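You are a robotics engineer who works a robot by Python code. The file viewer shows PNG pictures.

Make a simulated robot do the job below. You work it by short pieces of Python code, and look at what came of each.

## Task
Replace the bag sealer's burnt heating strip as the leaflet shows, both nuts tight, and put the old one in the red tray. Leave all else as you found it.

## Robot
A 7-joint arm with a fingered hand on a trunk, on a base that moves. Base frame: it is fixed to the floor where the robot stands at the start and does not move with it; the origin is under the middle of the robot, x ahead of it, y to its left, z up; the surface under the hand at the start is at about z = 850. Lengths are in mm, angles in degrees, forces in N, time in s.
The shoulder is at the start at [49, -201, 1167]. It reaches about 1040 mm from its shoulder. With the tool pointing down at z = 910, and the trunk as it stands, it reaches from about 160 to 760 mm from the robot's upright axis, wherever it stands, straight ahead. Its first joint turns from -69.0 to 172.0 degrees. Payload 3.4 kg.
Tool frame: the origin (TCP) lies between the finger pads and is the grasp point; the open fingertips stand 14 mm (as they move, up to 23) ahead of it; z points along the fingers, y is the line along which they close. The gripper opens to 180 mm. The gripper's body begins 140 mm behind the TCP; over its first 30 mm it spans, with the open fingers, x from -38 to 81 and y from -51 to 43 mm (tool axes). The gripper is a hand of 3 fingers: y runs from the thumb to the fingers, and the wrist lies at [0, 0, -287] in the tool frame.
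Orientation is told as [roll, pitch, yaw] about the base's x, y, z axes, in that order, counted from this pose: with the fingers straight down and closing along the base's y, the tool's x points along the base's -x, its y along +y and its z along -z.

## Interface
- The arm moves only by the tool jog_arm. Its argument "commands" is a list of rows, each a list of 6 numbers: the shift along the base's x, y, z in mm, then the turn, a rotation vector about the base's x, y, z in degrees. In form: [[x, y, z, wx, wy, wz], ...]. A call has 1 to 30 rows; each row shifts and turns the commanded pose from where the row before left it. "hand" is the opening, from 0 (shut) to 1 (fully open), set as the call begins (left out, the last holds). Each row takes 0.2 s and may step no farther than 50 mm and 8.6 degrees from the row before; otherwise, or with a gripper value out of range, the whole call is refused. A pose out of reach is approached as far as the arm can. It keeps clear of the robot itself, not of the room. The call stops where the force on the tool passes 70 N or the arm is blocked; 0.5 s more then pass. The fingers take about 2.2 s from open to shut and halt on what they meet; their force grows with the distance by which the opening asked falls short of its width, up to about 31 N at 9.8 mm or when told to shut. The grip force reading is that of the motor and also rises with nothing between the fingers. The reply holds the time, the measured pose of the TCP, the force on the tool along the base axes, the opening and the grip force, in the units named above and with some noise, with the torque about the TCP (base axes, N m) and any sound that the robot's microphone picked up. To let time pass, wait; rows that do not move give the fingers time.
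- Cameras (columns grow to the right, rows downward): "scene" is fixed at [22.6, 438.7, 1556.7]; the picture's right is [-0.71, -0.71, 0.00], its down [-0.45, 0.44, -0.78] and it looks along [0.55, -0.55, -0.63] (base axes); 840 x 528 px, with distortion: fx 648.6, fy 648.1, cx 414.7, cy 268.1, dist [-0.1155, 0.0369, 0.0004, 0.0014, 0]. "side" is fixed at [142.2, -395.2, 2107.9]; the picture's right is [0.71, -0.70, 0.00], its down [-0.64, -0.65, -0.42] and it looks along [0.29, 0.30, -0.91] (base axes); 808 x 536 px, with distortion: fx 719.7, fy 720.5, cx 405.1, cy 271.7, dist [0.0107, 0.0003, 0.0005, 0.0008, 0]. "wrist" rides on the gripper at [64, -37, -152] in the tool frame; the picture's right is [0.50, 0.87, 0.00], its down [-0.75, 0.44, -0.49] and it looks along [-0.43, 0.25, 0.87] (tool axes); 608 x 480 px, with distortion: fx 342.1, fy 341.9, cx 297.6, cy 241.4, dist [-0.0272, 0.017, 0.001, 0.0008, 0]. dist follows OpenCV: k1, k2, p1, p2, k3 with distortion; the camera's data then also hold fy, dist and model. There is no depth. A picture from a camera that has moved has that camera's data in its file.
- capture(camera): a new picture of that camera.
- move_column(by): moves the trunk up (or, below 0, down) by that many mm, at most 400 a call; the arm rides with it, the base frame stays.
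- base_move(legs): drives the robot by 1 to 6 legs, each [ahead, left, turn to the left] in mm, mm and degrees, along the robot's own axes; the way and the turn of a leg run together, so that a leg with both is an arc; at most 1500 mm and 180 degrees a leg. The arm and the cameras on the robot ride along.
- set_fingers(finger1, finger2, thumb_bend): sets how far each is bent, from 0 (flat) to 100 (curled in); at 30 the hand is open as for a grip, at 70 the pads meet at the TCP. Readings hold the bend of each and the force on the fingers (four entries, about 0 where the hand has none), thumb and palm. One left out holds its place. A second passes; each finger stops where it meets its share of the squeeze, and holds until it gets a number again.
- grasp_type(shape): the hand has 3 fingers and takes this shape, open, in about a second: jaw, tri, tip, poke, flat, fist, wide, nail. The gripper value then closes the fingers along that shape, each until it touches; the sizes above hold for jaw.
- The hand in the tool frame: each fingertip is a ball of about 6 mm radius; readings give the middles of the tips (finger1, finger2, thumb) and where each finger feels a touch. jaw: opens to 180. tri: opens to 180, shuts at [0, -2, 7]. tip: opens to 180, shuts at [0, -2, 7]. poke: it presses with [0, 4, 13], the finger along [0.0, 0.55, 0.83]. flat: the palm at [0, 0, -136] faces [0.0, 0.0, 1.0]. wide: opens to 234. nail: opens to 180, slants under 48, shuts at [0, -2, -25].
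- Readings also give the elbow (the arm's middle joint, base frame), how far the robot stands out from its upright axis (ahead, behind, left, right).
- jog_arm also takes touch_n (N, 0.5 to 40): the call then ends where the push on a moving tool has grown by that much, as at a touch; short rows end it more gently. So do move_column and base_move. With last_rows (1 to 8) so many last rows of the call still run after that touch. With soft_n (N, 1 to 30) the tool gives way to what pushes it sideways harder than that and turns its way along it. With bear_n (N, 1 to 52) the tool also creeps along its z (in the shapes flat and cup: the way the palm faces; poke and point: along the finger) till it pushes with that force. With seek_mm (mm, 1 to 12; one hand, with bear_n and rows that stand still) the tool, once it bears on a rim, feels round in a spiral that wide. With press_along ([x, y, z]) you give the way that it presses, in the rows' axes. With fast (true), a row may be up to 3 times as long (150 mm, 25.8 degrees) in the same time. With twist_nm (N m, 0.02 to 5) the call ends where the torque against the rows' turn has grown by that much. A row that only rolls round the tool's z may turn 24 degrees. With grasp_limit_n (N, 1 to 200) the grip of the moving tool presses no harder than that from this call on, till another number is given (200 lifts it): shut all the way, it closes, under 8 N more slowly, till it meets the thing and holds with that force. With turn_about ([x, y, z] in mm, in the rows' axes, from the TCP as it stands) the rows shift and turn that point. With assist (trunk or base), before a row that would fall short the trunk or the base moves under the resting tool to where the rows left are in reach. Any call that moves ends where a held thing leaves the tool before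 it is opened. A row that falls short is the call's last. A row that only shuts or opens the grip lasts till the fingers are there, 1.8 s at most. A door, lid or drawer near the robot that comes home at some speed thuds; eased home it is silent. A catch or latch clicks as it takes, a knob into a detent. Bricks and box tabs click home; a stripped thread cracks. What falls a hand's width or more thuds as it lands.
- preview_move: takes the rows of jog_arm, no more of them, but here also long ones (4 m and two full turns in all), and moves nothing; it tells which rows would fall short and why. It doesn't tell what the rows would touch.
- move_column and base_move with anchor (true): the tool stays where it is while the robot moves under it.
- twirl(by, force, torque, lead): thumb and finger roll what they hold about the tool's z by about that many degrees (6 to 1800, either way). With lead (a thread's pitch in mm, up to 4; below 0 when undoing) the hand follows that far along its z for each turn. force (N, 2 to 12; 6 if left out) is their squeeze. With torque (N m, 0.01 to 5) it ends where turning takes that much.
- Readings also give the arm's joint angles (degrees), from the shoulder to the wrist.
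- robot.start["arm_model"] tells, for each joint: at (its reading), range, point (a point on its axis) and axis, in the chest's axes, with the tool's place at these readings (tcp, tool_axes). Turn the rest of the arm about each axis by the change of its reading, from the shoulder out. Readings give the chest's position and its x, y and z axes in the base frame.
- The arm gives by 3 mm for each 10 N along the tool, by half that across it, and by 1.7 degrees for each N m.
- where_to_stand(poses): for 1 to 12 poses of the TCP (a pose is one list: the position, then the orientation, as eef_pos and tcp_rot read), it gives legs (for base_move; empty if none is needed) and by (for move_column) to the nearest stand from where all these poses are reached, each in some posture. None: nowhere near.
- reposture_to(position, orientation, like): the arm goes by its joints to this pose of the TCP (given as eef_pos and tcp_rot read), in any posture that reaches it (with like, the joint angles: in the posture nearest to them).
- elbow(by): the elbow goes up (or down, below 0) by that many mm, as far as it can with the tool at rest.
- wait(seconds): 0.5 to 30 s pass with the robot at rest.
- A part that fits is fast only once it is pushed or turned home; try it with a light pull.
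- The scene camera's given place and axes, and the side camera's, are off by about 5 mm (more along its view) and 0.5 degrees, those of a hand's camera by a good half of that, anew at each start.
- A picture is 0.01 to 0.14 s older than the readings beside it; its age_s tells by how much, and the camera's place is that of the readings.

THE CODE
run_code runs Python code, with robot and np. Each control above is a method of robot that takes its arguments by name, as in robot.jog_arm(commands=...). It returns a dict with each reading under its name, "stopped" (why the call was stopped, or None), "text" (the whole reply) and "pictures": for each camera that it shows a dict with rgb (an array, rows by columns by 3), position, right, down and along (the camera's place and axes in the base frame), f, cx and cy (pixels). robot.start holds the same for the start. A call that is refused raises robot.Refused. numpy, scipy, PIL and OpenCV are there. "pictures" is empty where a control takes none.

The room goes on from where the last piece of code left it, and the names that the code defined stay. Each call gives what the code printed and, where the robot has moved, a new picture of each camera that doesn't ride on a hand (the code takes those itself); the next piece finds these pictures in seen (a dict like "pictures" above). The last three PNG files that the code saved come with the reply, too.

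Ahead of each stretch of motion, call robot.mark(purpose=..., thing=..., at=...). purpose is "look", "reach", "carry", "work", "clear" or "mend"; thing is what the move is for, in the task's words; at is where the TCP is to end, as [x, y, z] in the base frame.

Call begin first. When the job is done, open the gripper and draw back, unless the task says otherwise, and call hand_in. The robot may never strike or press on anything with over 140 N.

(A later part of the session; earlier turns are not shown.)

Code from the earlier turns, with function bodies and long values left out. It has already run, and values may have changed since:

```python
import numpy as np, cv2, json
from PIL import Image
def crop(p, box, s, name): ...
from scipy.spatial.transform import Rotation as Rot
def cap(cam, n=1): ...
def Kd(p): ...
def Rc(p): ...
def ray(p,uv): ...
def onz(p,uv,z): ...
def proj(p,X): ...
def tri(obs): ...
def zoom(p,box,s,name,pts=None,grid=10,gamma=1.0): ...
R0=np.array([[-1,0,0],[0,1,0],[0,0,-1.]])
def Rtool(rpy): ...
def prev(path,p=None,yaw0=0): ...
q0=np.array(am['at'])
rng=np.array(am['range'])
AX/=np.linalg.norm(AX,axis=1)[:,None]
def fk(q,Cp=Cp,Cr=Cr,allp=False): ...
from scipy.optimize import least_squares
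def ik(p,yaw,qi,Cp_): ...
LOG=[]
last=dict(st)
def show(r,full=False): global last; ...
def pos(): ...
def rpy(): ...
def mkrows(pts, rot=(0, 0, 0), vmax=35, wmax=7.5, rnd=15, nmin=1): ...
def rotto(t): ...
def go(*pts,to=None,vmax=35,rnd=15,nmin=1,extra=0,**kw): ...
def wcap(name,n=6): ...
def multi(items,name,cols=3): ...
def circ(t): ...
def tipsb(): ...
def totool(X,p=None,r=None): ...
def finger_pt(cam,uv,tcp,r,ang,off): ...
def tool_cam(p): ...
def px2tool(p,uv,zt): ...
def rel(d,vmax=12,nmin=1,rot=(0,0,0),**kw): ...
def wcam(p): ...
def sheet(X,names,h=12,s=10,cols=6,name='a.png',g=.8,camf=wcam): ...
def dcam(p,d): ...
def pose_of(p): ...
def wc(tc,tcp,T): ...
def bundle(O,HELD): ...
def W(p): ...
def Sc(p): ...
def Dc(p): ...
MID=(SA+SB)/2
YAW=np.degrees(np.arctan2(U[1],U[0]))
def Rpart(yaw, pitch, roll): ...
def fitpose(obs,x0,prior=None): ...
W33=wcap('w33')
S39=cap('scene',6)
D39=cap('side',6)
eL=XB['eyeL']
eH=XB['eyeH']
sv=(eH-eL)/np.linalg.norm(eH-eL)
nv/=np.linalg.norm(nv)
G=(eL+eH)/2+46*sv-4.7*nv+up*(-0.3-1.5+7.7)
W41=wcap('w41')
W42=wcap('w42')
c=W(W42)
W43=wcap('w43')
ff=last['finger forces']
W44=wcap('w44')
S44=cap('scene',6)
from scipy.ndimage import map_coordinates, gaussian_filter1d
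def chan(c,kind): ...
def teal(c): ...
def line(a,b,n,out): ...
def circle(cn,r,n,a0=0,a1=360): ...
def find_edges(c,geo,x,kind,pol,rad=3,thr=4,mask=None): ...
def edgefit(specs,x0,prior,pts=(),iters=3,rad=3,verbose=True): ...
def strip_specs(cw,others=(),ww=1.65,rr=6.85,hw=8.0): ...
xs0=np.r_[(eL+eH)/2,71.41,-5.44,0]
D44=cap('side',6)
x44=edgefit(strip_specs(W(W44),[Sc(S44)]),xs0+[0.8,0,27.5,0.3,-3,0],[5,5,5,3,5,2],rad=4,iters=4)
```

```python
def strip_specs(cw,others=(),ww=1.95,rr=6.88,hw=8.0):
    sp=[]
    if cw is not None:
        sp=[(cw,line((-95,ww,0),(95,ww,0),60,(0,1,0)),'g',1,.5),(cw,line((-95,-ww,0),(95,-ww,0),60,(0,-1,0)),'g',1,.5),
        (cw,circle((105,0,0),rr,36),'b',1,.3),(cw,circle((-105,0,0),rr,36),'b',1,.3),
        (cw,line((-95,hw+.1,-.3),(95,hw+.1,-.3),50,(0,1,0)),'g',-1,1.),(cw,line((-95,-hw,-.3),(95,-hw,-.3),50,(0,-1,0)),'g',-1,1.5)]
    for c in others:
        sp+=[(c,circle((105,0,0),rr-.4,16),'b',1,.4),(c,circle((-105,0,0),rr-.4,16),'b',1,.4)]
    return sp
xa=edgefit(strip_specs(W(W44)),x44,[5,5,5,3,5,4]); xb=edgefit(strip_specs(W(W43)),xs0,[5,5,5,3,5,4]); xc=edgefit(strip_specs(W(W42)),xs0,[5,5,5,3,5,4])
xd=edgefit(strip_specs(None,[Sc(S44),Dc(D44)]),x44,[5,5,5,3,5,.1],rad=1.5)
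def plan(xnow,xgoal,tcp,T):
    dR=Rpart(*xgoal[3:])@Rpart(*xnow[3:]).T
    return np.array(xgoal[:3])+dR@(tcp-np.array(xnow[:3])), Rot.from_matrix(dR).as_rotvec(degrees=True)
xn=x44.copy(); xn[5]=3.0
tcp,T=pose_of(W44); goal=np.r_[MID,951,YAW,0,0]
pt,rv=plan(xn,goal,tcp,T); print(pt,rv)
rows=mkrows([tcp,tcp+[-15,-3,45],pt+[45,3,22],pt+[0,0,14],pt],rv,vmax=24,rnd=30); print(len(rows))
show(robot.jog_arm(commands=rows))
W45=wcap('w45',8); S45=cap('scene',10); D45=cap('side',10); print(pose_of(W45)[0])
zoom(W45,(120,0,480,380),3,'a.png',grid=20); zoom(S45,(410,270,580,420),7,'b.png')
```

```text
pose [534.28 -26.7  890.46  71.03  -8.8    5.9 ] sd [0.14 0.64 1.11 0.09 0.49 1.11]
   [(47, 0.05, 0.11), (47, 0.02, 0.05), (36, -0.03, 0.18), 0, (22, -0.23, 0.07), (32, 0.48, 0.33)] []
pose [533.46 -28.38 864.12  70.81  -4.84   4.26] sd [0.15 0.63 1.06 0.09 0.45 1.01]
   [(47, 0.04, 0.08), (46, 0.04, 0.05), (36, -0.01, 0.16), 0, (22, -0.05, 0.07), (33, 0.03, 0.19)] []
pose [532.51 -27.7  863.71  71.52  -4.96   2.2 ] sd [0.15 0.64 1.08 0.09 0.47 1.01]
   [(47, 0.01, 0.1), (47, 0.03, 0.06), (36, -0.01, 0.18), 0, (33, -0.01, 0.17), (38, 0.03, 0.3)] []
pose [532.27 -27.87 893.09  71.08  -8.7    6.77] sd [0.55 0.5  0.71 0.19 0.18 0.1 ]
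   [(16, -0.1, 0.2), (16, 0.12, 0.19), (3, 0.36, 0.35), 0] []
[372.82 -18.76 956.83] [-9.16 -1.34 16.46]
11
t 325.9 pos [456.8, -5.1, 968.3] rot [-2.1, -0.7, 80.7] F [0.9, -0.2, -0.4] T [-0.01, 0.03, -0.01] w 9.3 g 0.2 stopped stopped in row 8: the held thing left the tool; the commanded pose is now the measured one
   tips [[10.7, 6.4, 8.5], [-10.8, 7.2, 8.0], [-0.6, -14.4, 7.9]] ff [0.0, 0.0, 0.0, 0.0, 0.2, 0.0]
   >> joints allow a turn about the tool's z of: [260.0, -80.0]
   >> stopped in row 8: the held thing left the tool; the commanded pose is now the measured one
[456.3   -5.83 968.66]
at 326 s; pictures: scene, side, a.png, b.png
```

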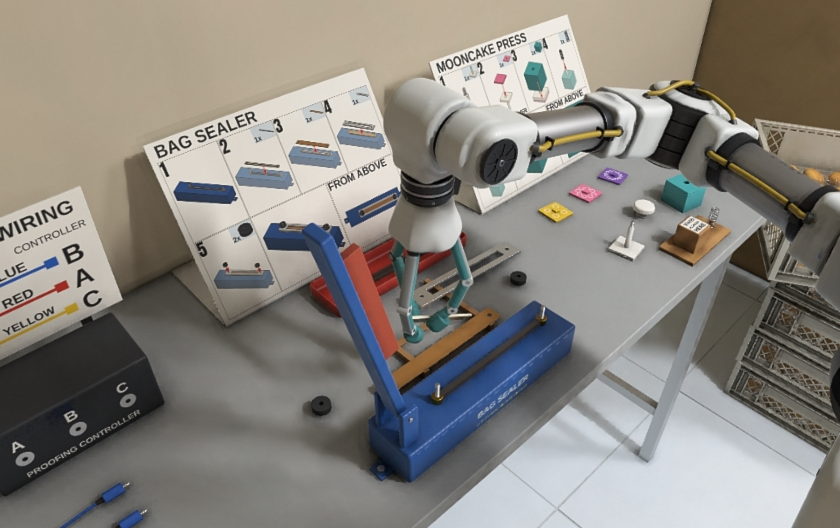

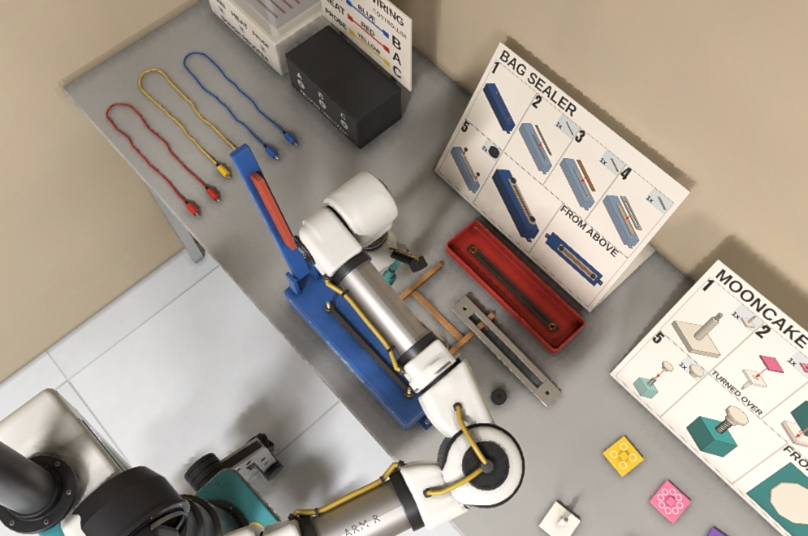

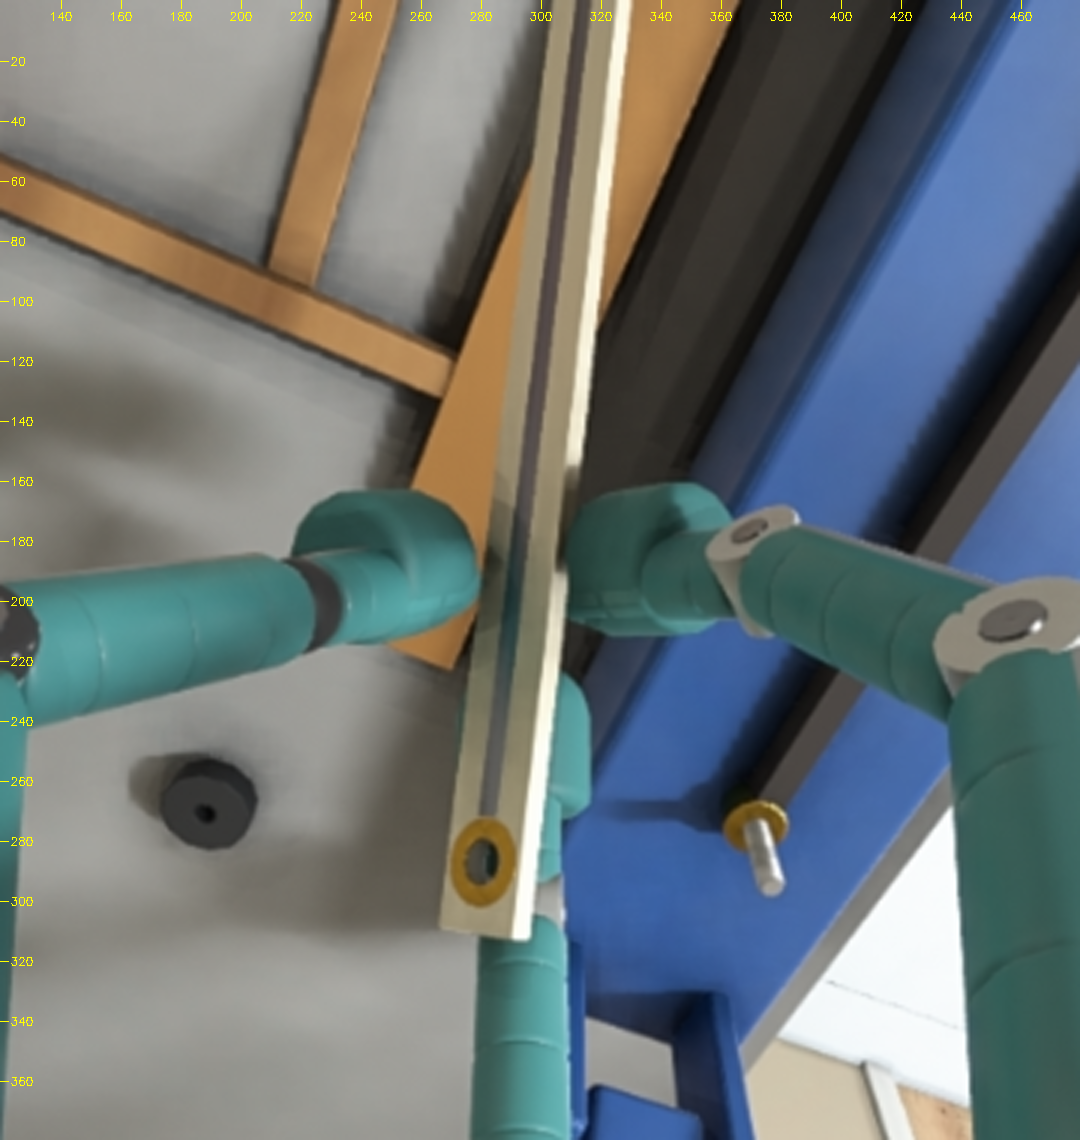

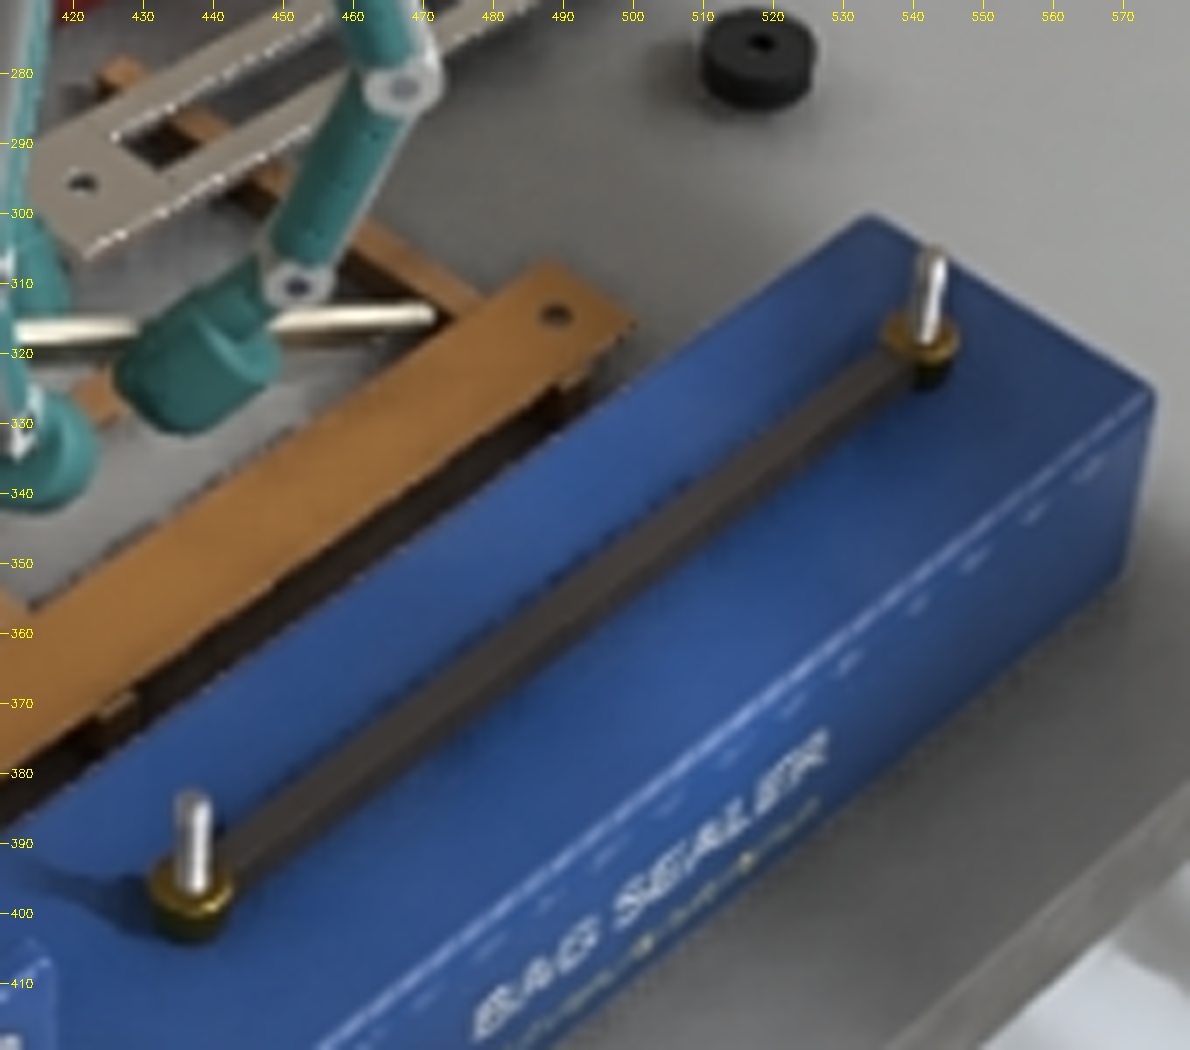

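```python
W46=wcap('w46',8); S46=cap('scene',10); D46=cap('side',10)
print(np.abs(W46['rgb'].astype(int)-W45['rgb']).max(),np.abs(S46['rgb'].astype(int)-S45['rgb']).max())
zoom(W46,(0,0,608,480),2,'a.png',grid=50); zoom(S46,(370,260,510,370),9,'b.png',gamma=.8); zoom(D46,(360,230,480,370),8,'c.png',gamma=.8)
```

```text
2 2
at 326 s; pictures: a.png, b.png, c.png
```

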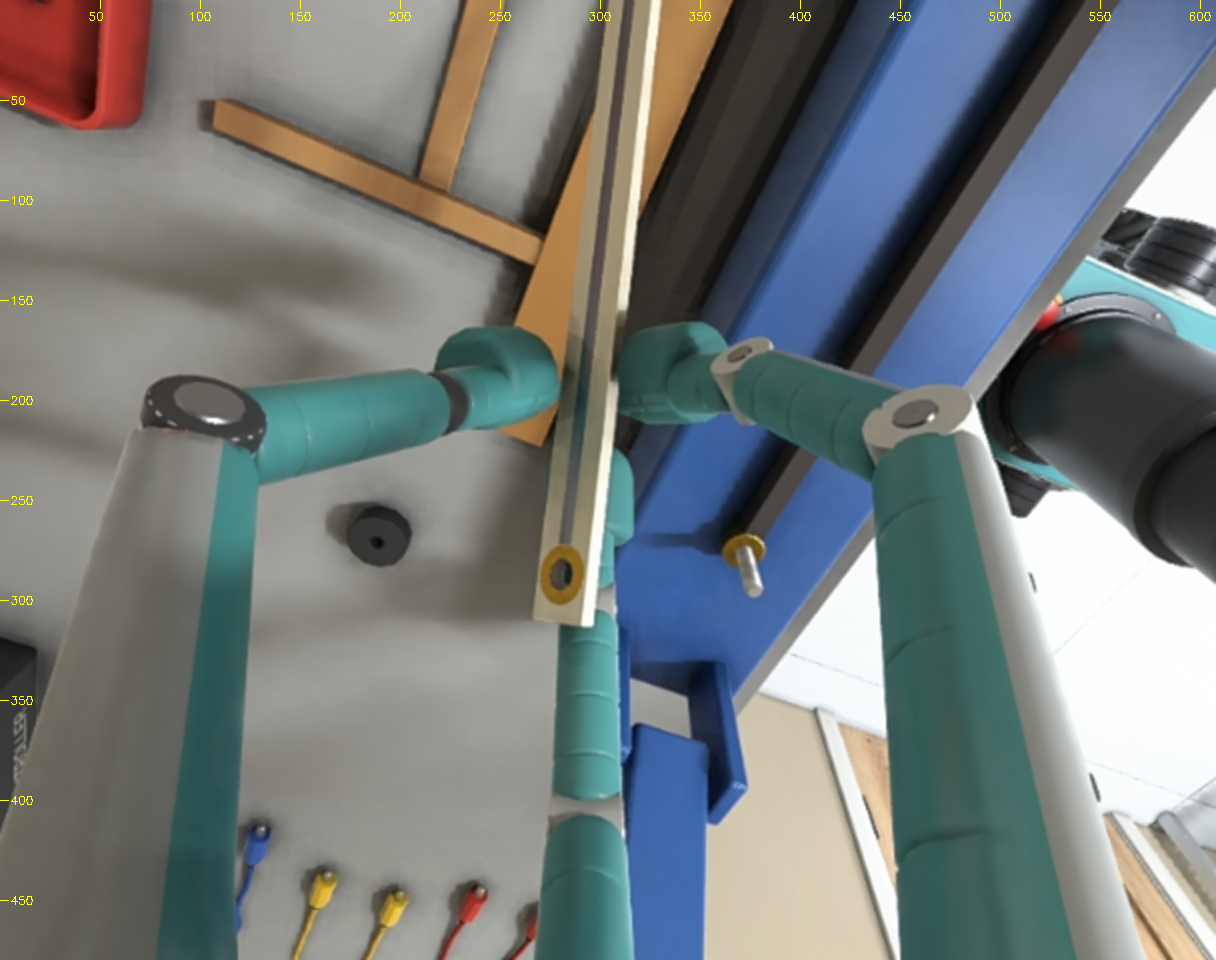

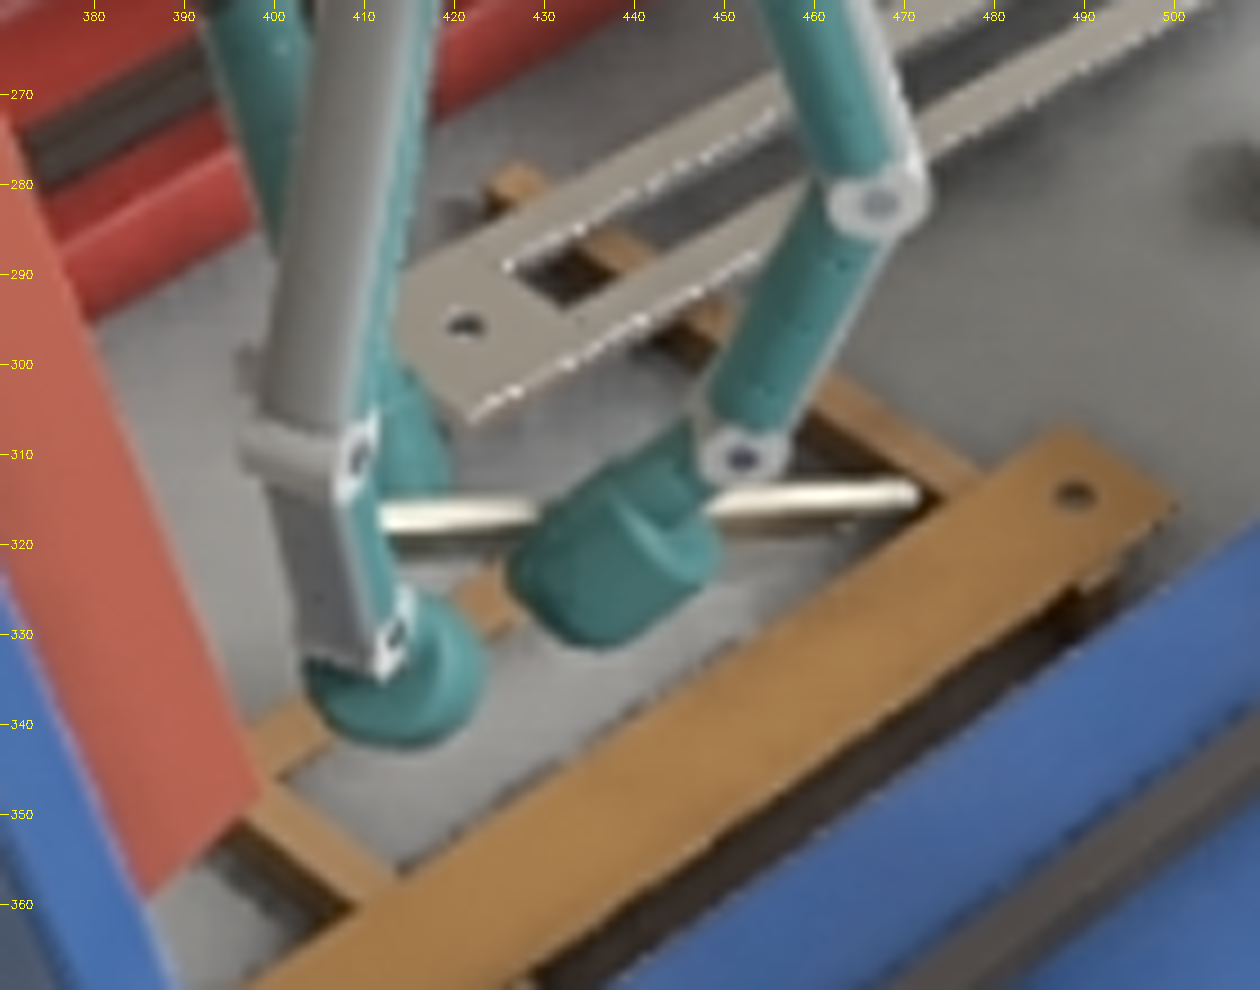

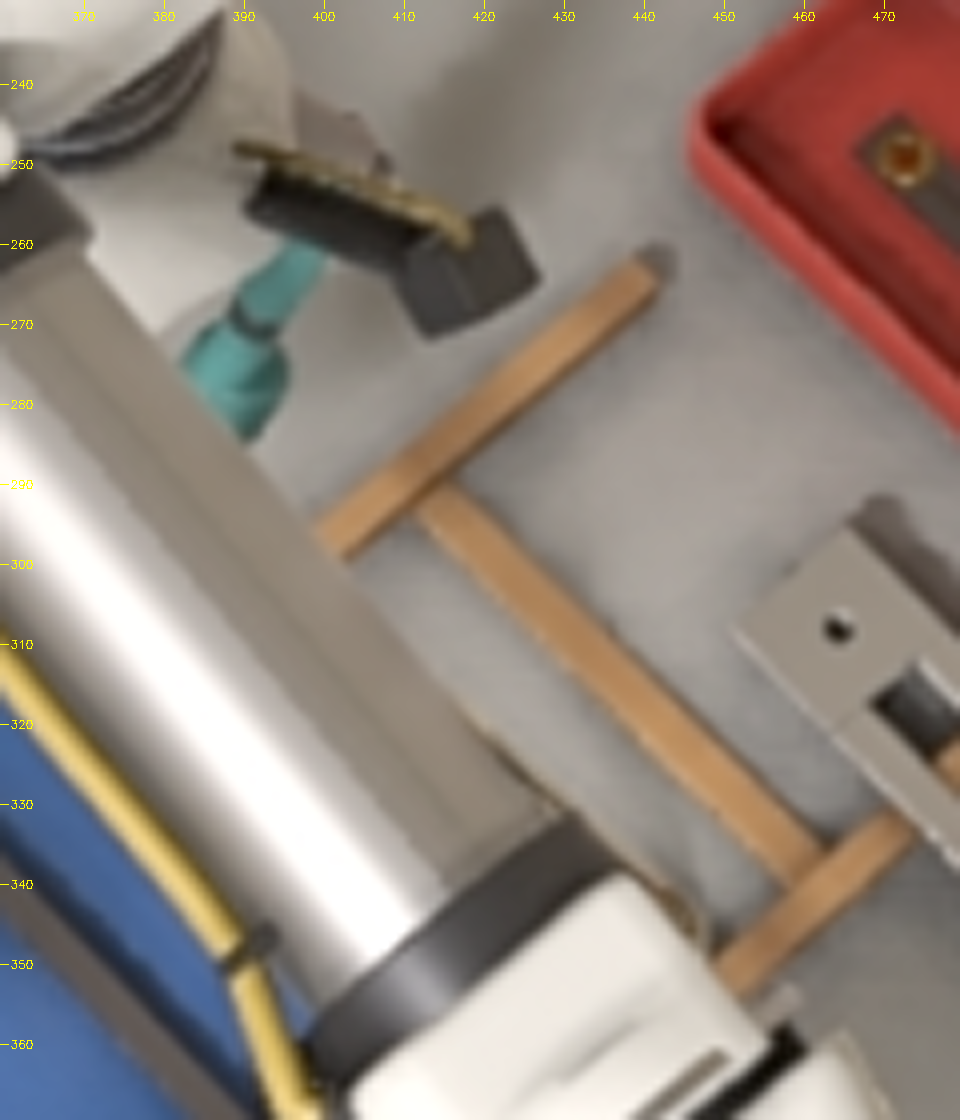

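```python
c=W(W46); cs=Sc(S46)
def resid(x):
    R=Rpart(*x[3:]); P=lambda q:x[:3]+R@np.array(q,float)
    r=[proj(c,P((105,0,0)))[0]-(280.5,287),proj(c,P((114,-8,-.3)))[0]-(266.7,309),proj(c,P((114,8,-.3)))[0]-(290.5,312.3),proj(cs,P((-114,8,-1.8)))[0]-(471.8,314.3)]
    for y,u in ((0,313),(-8,302),(8,325)):
        a=proj(c,[P((-60,y,-.3)),P((-20,y,-.3))]); r.append([a[0,0]+(a[1,0]-a[0,0])*(0-a[0,1])/(a[1,1]-a[0,1])-u])
    return np.concatenate(r)
s=least_squares(resid,[465,-50,925,100,-35,40]); print(s.x,s.fun)
x46=edgefit(strip_specs(c)[:3],s.x,[10,10,10,5,5,10],pts=[(cs,(-114,8,-1.8),(471.8,314.3),.5)])
R=Rpart(*x46[3:])
for q in [(-114,-8,-3.3),(-114,-8,-.3),(-114,8,-3.3),(114,-8,0),(114,8,0)]: print(q,x46[:3]+R@q)
tcp,T=pose_of(W46)
for t in last['fingertips']:
    b=tcp+T@np.array(t); print('tip',b,'in strip frame',R.T@(b-x46[:3]))
print('cover corners',[onz(cs,uv,862) for uv in [(488,306.5),(500.5,315.7),(489,314.6)]])
zoom(W46,(230,140,370,330),6,'a.png',gamma=.8)
```

```text
[474.19 -62.69 933.18 104.55 -41.08  45.59] [-0.46  1.44 -1.07 -0.49  1.15 -1.16 -2.62 -1.2   0.52  1.3  -0.47]
pose [472.98 -58.96 926.52 104.34 -37.66  40.18] sd [0.1  0.41 0.55 0.04 0.36 1.  ]
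   [(40, 0.08, 0.16), (39, 0.01, 0.12), (34, -0.03, 0.53)] [array([-2.2 , -0.08])]
(-114, -8, -3.3) [ 498.03 -140.86  850.78]
(-114, -8, -0.3) [ 500.25 -141.74  852.6 ]
(-114, 8, -3.3) [ 487.74 -150.    858.96]
(114, -8, 0) [455.77  33.05 992.08]
(114, 8, 0) [ 445.49   23.91 1000.25]
tip [448.57 -15.3  959.81] in strip frame [ 58.61   7.76 -10.71]
tip [451.24   6.04 960.52] in strip frame [ 74.89  -5.79 -14.54]
tip [470.89  -7.53 961.29] in strip frame [ 61.1  -10.27   4.44]
cover corners [array([ 478.38, -182.79,  862.  ]), array([ 450.71, -180.12,  862.  ]), array([ 465.18, -169.39,  862.  ])]
at 326 s; pictures: a.png
```

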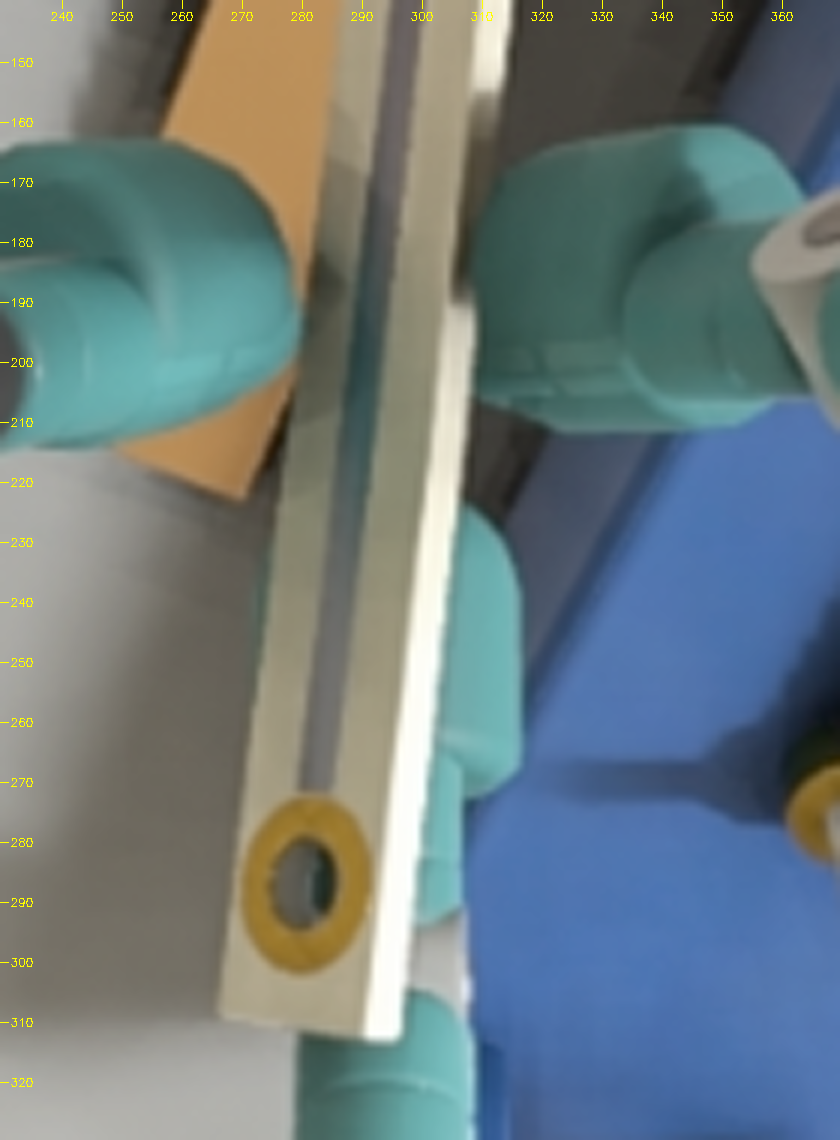

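```python
tcp0,T0=pose_of(W46); R46=Rpart(*x46[3:]); qlow=np.array([-114,-8,-3.3]); Plow=x46[:3]+R46@qlow
def swing(ang,shift=np.zeros(3)):
    dR=Rpart(*ang)@R46.T
    return Plow+shift+dR@(tcp0-Plow), dR@T0
def rows_from(poses):
    return [[*map(float,b[0]-a[0]),*map(float,Rot.from_matrix(b[1]@a[1].T).as_rotvec(degrees=True))] for a,b in zip(poses[:-1],poses[1:])]
a0=x46[3:]; a1=np.array([77,-9.0,30])
u=np.linspace(0,1,23); u=0.5-0.5*np.cos(np.pi*u)
PS_=[swing(a0+(a1-a0)*np.array([k,k,min(1,2*k)])) for k in u]
rows=rows_from(PS_); print(np.abs(rows).max(0))
print(robot.preview_move(commands=rows)['text'])
for i in (0,8,12,16,22):
    p,T=PS_[i]; print(i,p,Rot.from_matrix(T@R0.T).as_euler('xyz',degrees=True),'wrist',p+T@[0,0,-287],'cam',p+T@[64,-37,-152],'tips',[(p+T@np.array(t)).round() for t in last['fingertips']])
print(last['joint angles'],last['elbow'])
Cp2=np.array(last['chest position']);Cr2=np.array(last['chest axes']).T
def ikT(p,Rt,qi):
    def f(q):
        a,b=fk(q,Cp2,Cr2); return np.r_[a-p,300*Rot.from_matrix(b@Rt.T).as_rotvec(),0.02*(q-qi)]
    r=least_squares(f,np.clip(qi,rng[:,0]+.01,rng[:,1]-.01),bounds=(rng[:,0],rng[:,1])); return r.x,np.linalg.norm(r.fun[:6])
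q=np.array(last['joint angles'])
for p,T in PS_[::4]+[PS_[-1],swing(a1,np.array([12,54,0]))]:
    q,e=ikT(p,T,q); pts=fk(q,Cp2,Cr2,True)[2]; print(q.round(),round(e,1),pts[3].round(),pts[5].round())
```

```text
[5.77 3.92 6.06 2.04 1.39 2.54]
every row is in reach
fingertips at the last pose, as now bent (base frame): [[519.0, 28.0, 879.0], [533.0, 43.0, 871.0], [542.0, 25.0, 884.0]]
0 [456.3   -5.83 968.66] [-2.07 -0.63 80.68] wrist [ 445.55   -7.26 1255.45] cam [ 476.72  -75.74 1121.18] tips [array([449., -15., 960.]), array([451.,   6., 961.]), array([471.,  -8., 961.])]
8 [473.01  14.53 946.17] [-10.16   4.8   69.1 ] wrist [ 434.16   54.66 1227.68] cam [ 463.9   -36.28 1107.12] tips [array([464.,   6., 938.]), array([471.,  26., 936.]), array([488.,   9., 941.])]
12 [493.67  28.43 922.84] [-17.4    9.98  58.73] wrist [ 444.95  113.57 1192.56] cam [ 466.32    2.96 1087.68] tips [array([484.,  20., 915.]), array([494.,  38., 911.]), array([507.,  20., 920.])]
16 [515.48  35.44 900.62] [-21.22  16.32  50.85] wrist [ 482.38  159.32 1157.38] cam [ 488.29   34.56 1067.44] tips [array([505.,  27., 894.]), array([517.,  44., 888.]), array([528.,  25., 898.])]
22 [530.73  36.95 885.18] [-23.93  20.55  45.28] wrist [ 512.82  184.28 1130.83] cam [ 506.81   52.34 1051.79] tips [array([519.,  29., 879.]), array([533.,  44., 872.]), array([542.,  25., 884.])]
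[96.6, 26.2, -77.8, 111.2, 93.3, -101.1, -85.5] [315.7, -338.8, 1180.7]
[  96.   26.  -78.  111.   93. -101.  -86.] 0.0 [ 317. -344. 1180.] [ 446.   -7. 1256.]
[  97.   25.  -80.  111.   91. -101.  -82.] 0.0 [ 321. -333. 1181.] [ 441.    9. 1249.]
[  97.   19.  -84.  108.   85. -103.  -72.] 0.0 [ 332. -297. 1182.] [ 434.   55. 1228.]
[  97.   10.  -90.  100.   81. -107.  -63.] 0.0 [ 343. -240. 1180.] [ 445.  114. 1193.]
[  96.    2.  -94.   85.   81. -111.  -62.] 0.0 [ 344. -182. 1171.] [ 482.  159. 1158.]
[  95.   -4.  -97.   74.   81. -112.  -64.] 0.0 [ 340. -145. 1162.] [ 509.  182. 1134.]
[  95.   -5.  -97.   73.   81. -112.  -64.] 0.0 [ 339. -139. 1161.] [ 513.  184. 1131.]
[  95.  -16.  -98.   56.   80. -111.  -70.] 0.0 [ 320.  -67. 1158.] [ 525.  238. 1131.]
at 326 s; pictures: scene, side
```

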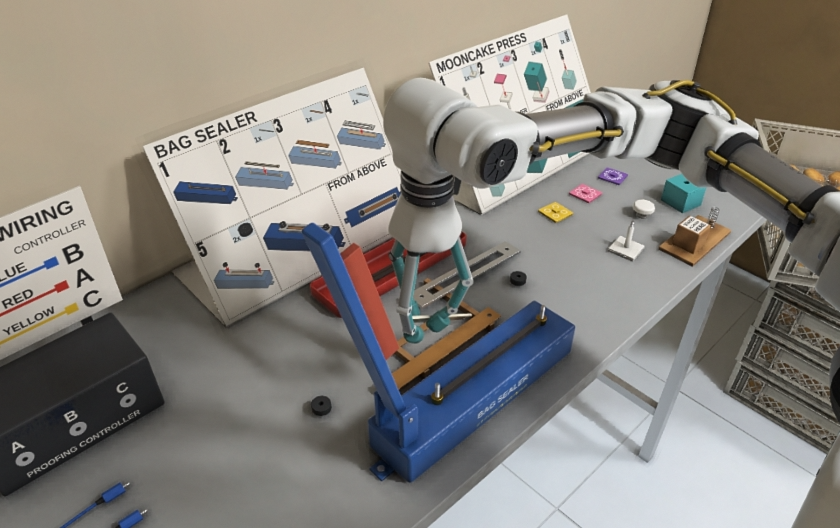

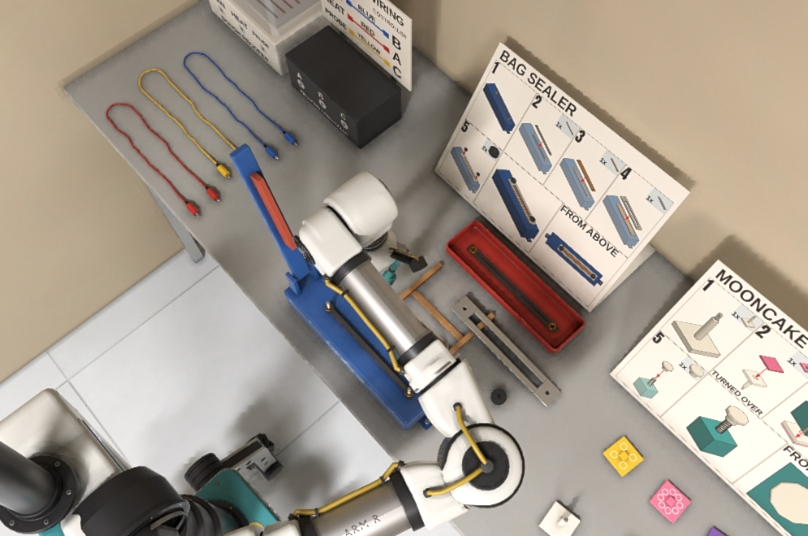

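```python
LEV=np.array([[x,105+(z-954)*0.268+dy,z] for x in (370,386,402) for z in np.linspace(954,1248,30) for dy in (0,14)]+[[x,106+(z-1052)*0.275,z] for x in (378,394) for z in np.linspace(1052,1210,16)])
def segd(a,b,P):
    t=np.clip((P-a)@(b-a)/((b-a)@(b-a)),0,1); return np.linalg.norm(P-(a+t[:,None]*(b-a)),axis=1).min()
def clear(q):
    p,T,pts=fk(q,Cp2,Cr2,True)
    # forearm axis: from joint 5's point along its axis to the wrist
    R=np.eye(3)
    for i in range(4): R=R@Rot.from_rotvec(AX[i]*np.radians(q[i]-q0[i])).as_matrix()
    ax=Cr2@R@AX[4]; e=pts[4]+ax*((pts[5]-pts[4])@ax)
    return round(segd(pts[4]-100*ax,e,LEV)),round(segd(pts[5],p+T@[0,0,-140],LEV))
a1=np.array([72,-9.0,37])
u=np.linspace(0,1,27)
sm=lambda t:0.5-0.5*np.cos(np.pi*np.clip(t,0,1))
PS_=[swing(a0+(a1-a0)*np.array([sm(k/0.6),sm((k-0.15)/0.85),sm(k/0.5)])) for k in u]
rows=rows_from(PS_); print(np.abs(rows).max(0))
print(robot.preview_move(commands=rows)['text'])
q=np.array(last['joint angles'])
for p,T in PS_[::3]+[PS_[-1]]:
    q,e=ikT(p,T,q); print(p.round(),q.round(),round(e,1),clear(q))
for L in LOG:
    if L['time_s'] in (145.2,146.8,267.7): print('earlier',L['eef_pos'],clear(np.array(L['joint angles'])))
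p,T=PS_[-1]; print([(p+T@np.array(t)).round() for t in last['fingertips']])
```

```text
[8.41 2.46 5.94 1.94 0.63 3.46]
every row is in reach
fingertips at the last pose, as now bent (base frame): [[534.0, 25.0, 881.0], [548.0, 40.0, 872.0], [557.0, 20.0, 883.0]]
[456.  -6. 969.] [  96.   26.  -78.  111.   93. -101.  -86.] 0.0 (156, 136)
[463.  -4. 969.] [  97.   26.  -78.  110.   93. -101.  -84.] 0.0 (154, 137)
[481.   1. 967.] [  97.   24.  -79.  106.   91. -101.  -77.] 0.0 (142, 139)
[506.   8. 959.] [  97.   19.  -82.   99.   89. -102.  -70.] 0.0 (116, 141)
[529.  14. 946.] [  98.   13.  -85.   90.   88. -105.  -65.] 0.0 (94, 149)
[542.  20. 929.] [  98.    7.  -88.   79.   87. -108.  -65.] 0.0 (90, 157)
[545.  26. 912.] [  97.    0.  -91.   71.   86. -110.  -68.] 0.0 (88, 155)
[546.  31. 897.] [  96.   -5.  -94.   64.   85. -112.  -70.] 0.0 (82, 155)
[547.  33. 888.] [  95.   -8.  -96.   58.   85. -113.  -72.] 0.0 (76, 156)
[547.  33. 886.] [  95.   -9.  -96.   57.   85. -113.  -73.] 0.0 (75, 156)
earlier [380.4, 39.3, 970.2] (143, 77)
earlier [382.9, 40.7, 944.1] (134, 70)
earlier [514.6, 131.3, 863.7] (47, 110)
[array([534.,  26., 881.]), array([548.,  40., 873.]), array([557.,  21., 883.])]
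at 326 s; pictures: scene, side
```

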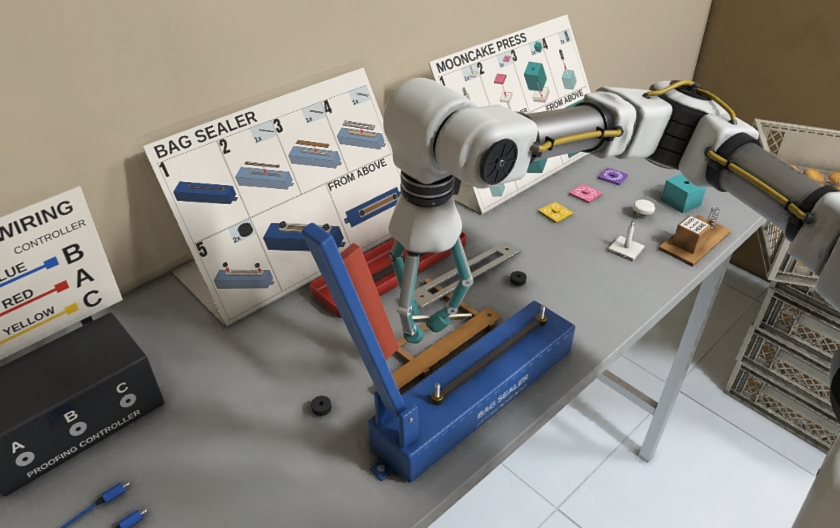

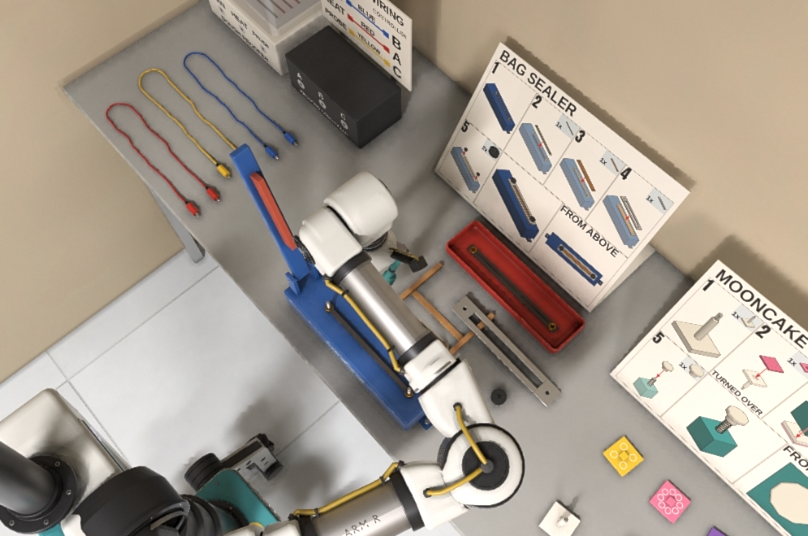

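```python
robot.mark(purpose='mend',thing='new strip',at=[547,33,886])
show(robot.jog_arm(commands=rows))
W47=wcap('w47',8); S47=cap('scene',8); D47=cap('side',8); print(pose_of(W47)[0],last['joint angles'],clear(np.array(last['joint angles'])))
zoom(W47,(0,0,608,480),2,'a.png',grid=50); zoom(S47,(290,260,510,420),6,'b.png',gamma=.8)
```

```text
t 331.7 pos [545.5, 33.0, 885.4] rot [-17.4, 23.8, 43.5] F [-0.8, 1.0, -0.1] T [0.0, 0.0, 0.02] w 9.4 g 0.0 stopped None
   tips [[10.7, 6.4, 8.5], [-10.8, 7.2, 8.0], [-0.6, -14.4, 7.9]] ff [0.0, 0.0, 0.0, 0.0, 0.1, 0.0]
   >> joints allow a turn about the tool's z of: [250.0, -100.0]
[546.48  32.58 884.99] [99.8, -9.0, -104.6, 58.8, 93.8, -107.5, -71.5] (74, 153)
at 332 s; pictures: scene, side, a.png, b.png
```

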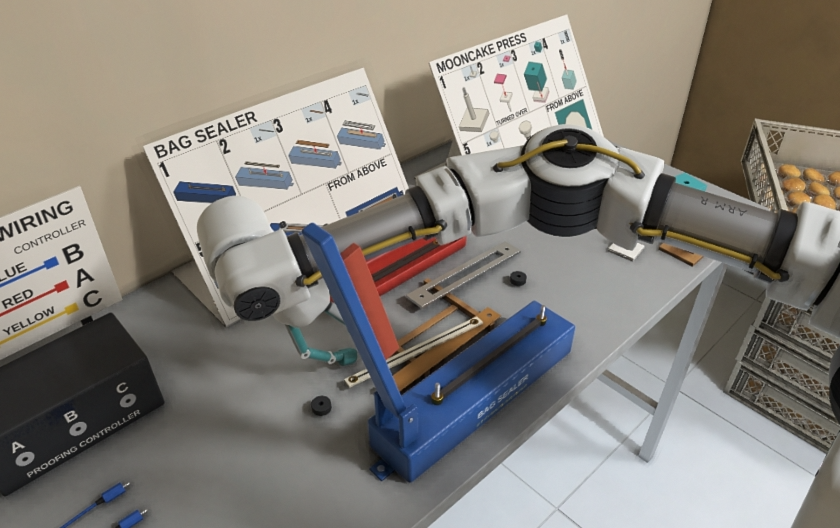

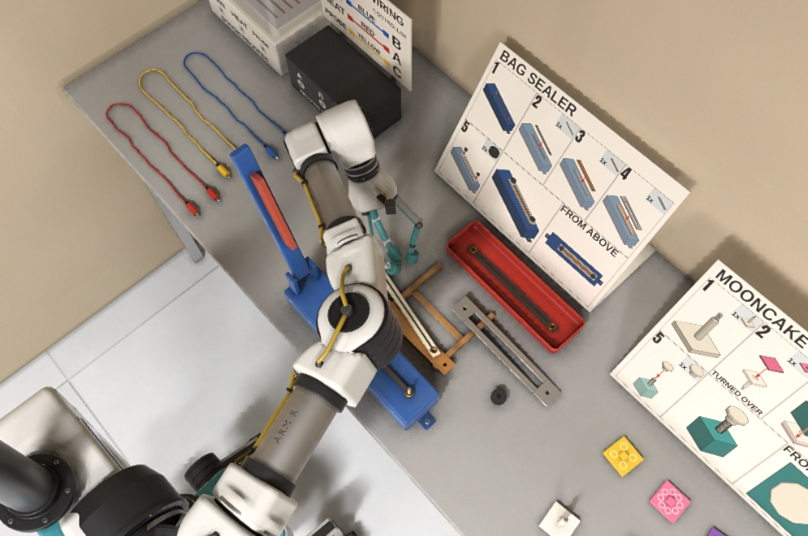

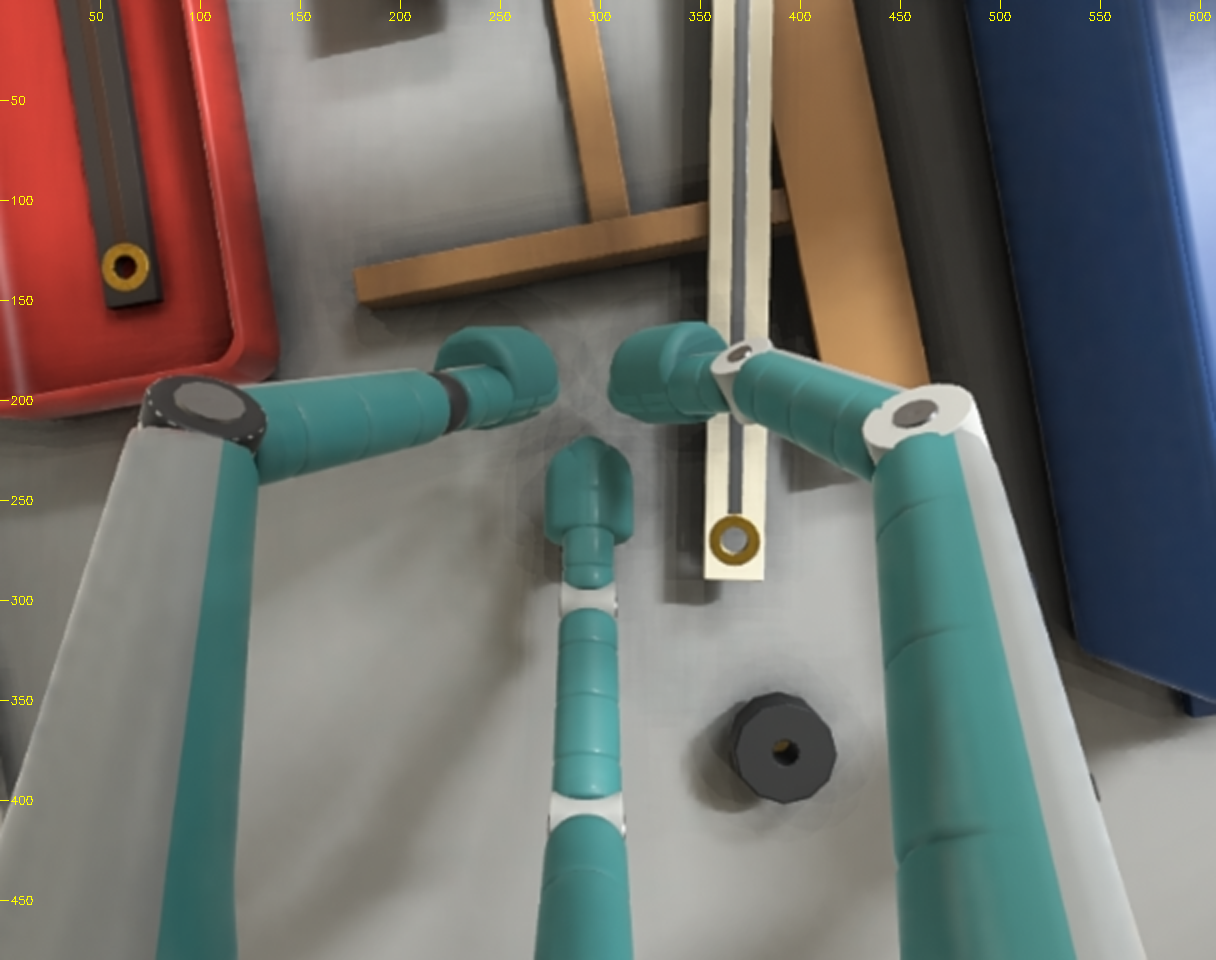

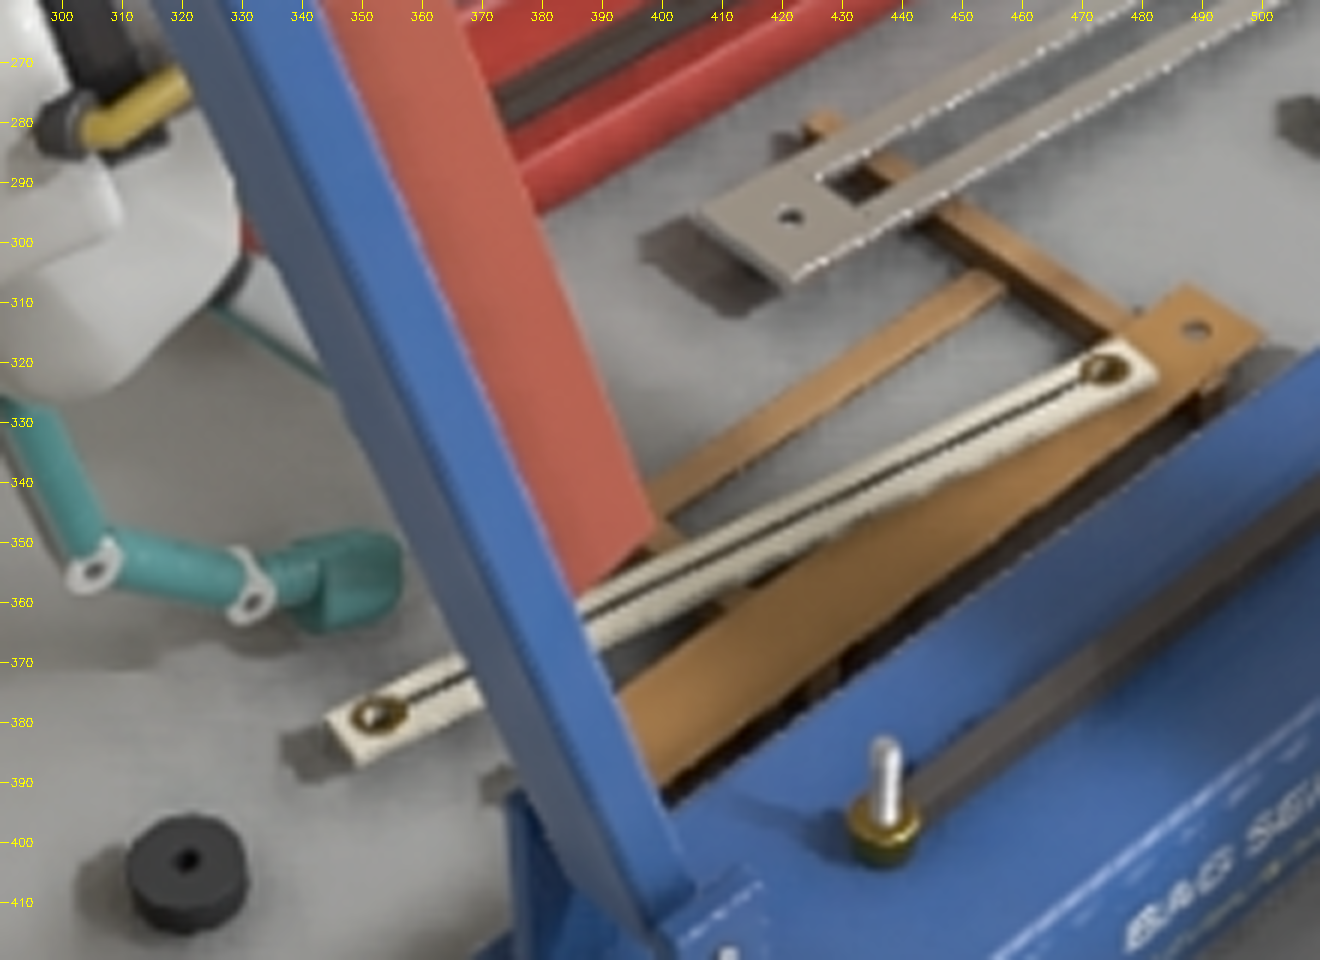

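```python
cs=Sc(S47); c=W(W47); cd=Dc(D47)
a=tri([(cs,(352.8,378.8)),(c,(367.2,269.8))]); b=tri([(cs,(473.6,321.2)),(cd,(434.5,350.3))]); print(a,b,np.linalg.norm(a[0]-b[0]))
d=a[0]-b[0]
x47=edgefit(strip_specs(c,[cs])+[(cd,circle((-105,0,0),6.5,16),'b',1,.4)],np.r_[(a[0]+b[0])/2,np.degrees(np.arctan2(d[1],d[0])),0.6,0],[5,5,1,3,.5,.5])
print('cover',[onz(cs,uv,862) for uv in [(488,306.5),(500.5,315.7),(489,314.4)]])
zoom(S47,(440,290,510,345),14,'a.png')
```

```text
(array([515.24,  68.99, 863.8 ]), [0.48, 0.48]) (array([ 469.84, -137.53,  866.24]), [0.05, 0.05]) 211.4655032199504
pose [491.71 -33.57 866.04  77.08   1.43   0.47] sd [0.05 0.06 0.23 0.03 0.13 0.73]
   [(36, 0.18, 0.27), (36, 0.13, 0.23), (36, 0.14, 0.18), 0, (28, -0.35, 0.16), (27, 0.17, 0.23), (16, 0.15, 0.5), (16, 0.28, 0.34), (15, 0.27, 0.41)] []
cover [array([ 478.38, -182.79,  862.  ]), array([ 450.71, -180.12,  862.  ]), array([ 465.47, -169.74,  862.  ])]
at 332 s; pictures: a.png
```

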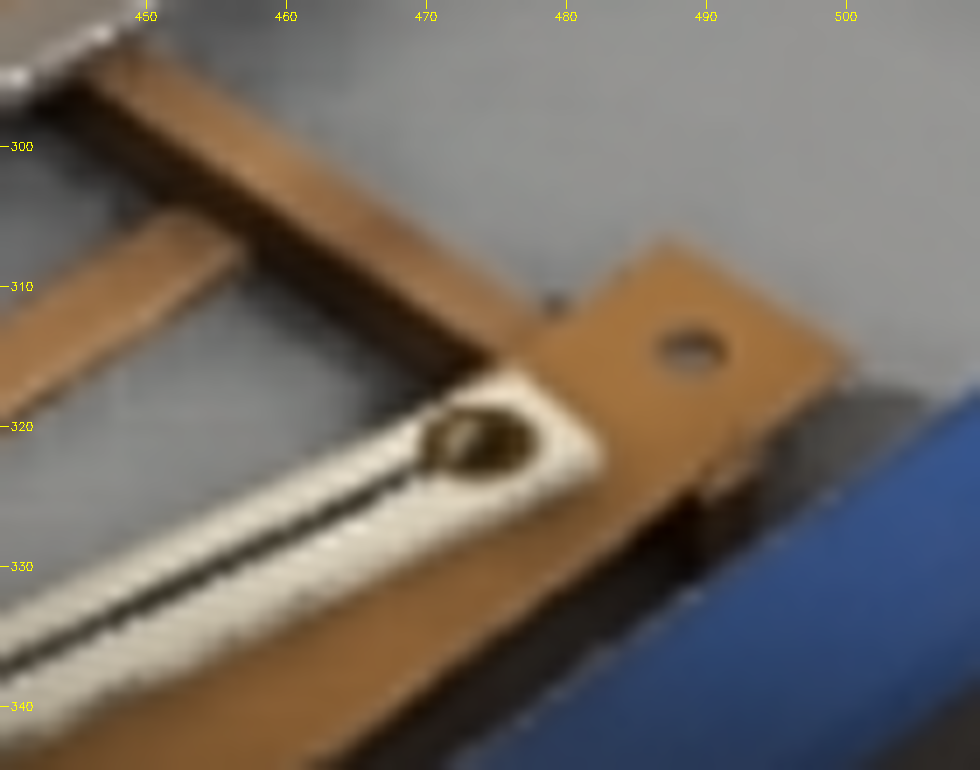

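```python
xs=np.array([492.1,-33.9,865.3,77.2,0.8,0]); Rs=Rpart(*xs[3:])
G=xs[:3]+Rs@np.array([95,4.0,0]); G[2]=862.0+7.7; print(G)
robot.mark(purpose='mend',thing='new strip',at=G.round(1).tolist())
p=pos()
go(p+[-3,3,16],G+[5,-3,36],G+[0,0,20],to=(0,0,77.2),rnd=15,vmax=14,hand=0.175)
W48=wcap('w48',8); S48=cap('scene',8); print(pose_of(W48)[0],last['joint angles'],clear(np.array(last['joint angles'])))
c=W(W48)
x48=edgefit(strip_specs(c,[Sc(S48)]),xs,[5,5,1,3,.5,3])
print(x48[:3]+Rpart(*x48[3:])@[105,0,0])
zoom(W48,(120,0,480,380),3,'a.png',grid=20)
```

```text
[509.24  59.62 869.7 ]
t 333.7 pos [510.3, 59.4, 889.9] rot [-0.4, 0.0, 77.6] F [0.4, 0.2, 0.7] T [-0.02, 0.02, -0.02] w 30.3 g 0.1 stopped None
   tips [[19.2, 10.1, 7.9], [-18.5, 11.0, 8.4], [-0.8, -22.1, 6.3]] ff [0.0, 0.0, 0.0, 0.0, 0.1, 0.0]
   >> joints allow a turn about the tool's z of: [260.0, -80.0]
[509.91  59.   890.64] [99.2, 14.4, -92.9, 93.1, 93.0, -88.1, -89.0] (79, 121)
pose [492.15 -32.22 865.86  77.15   1.58   6.13] sd [0.05 0.28 0.3  0.05 0.22 1.59]
   [(33, 0.14, 0.14), (32, 0.1, 0.05), (36, 0.11, 0.15), 0, (21, -0.14, 0.09), (26, 0.04, 0.22), 0, (16, 0.18, 0.48)] []
[515.49  70.11 862.97]
at 334 s; pictures: scene, side, a.png
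```

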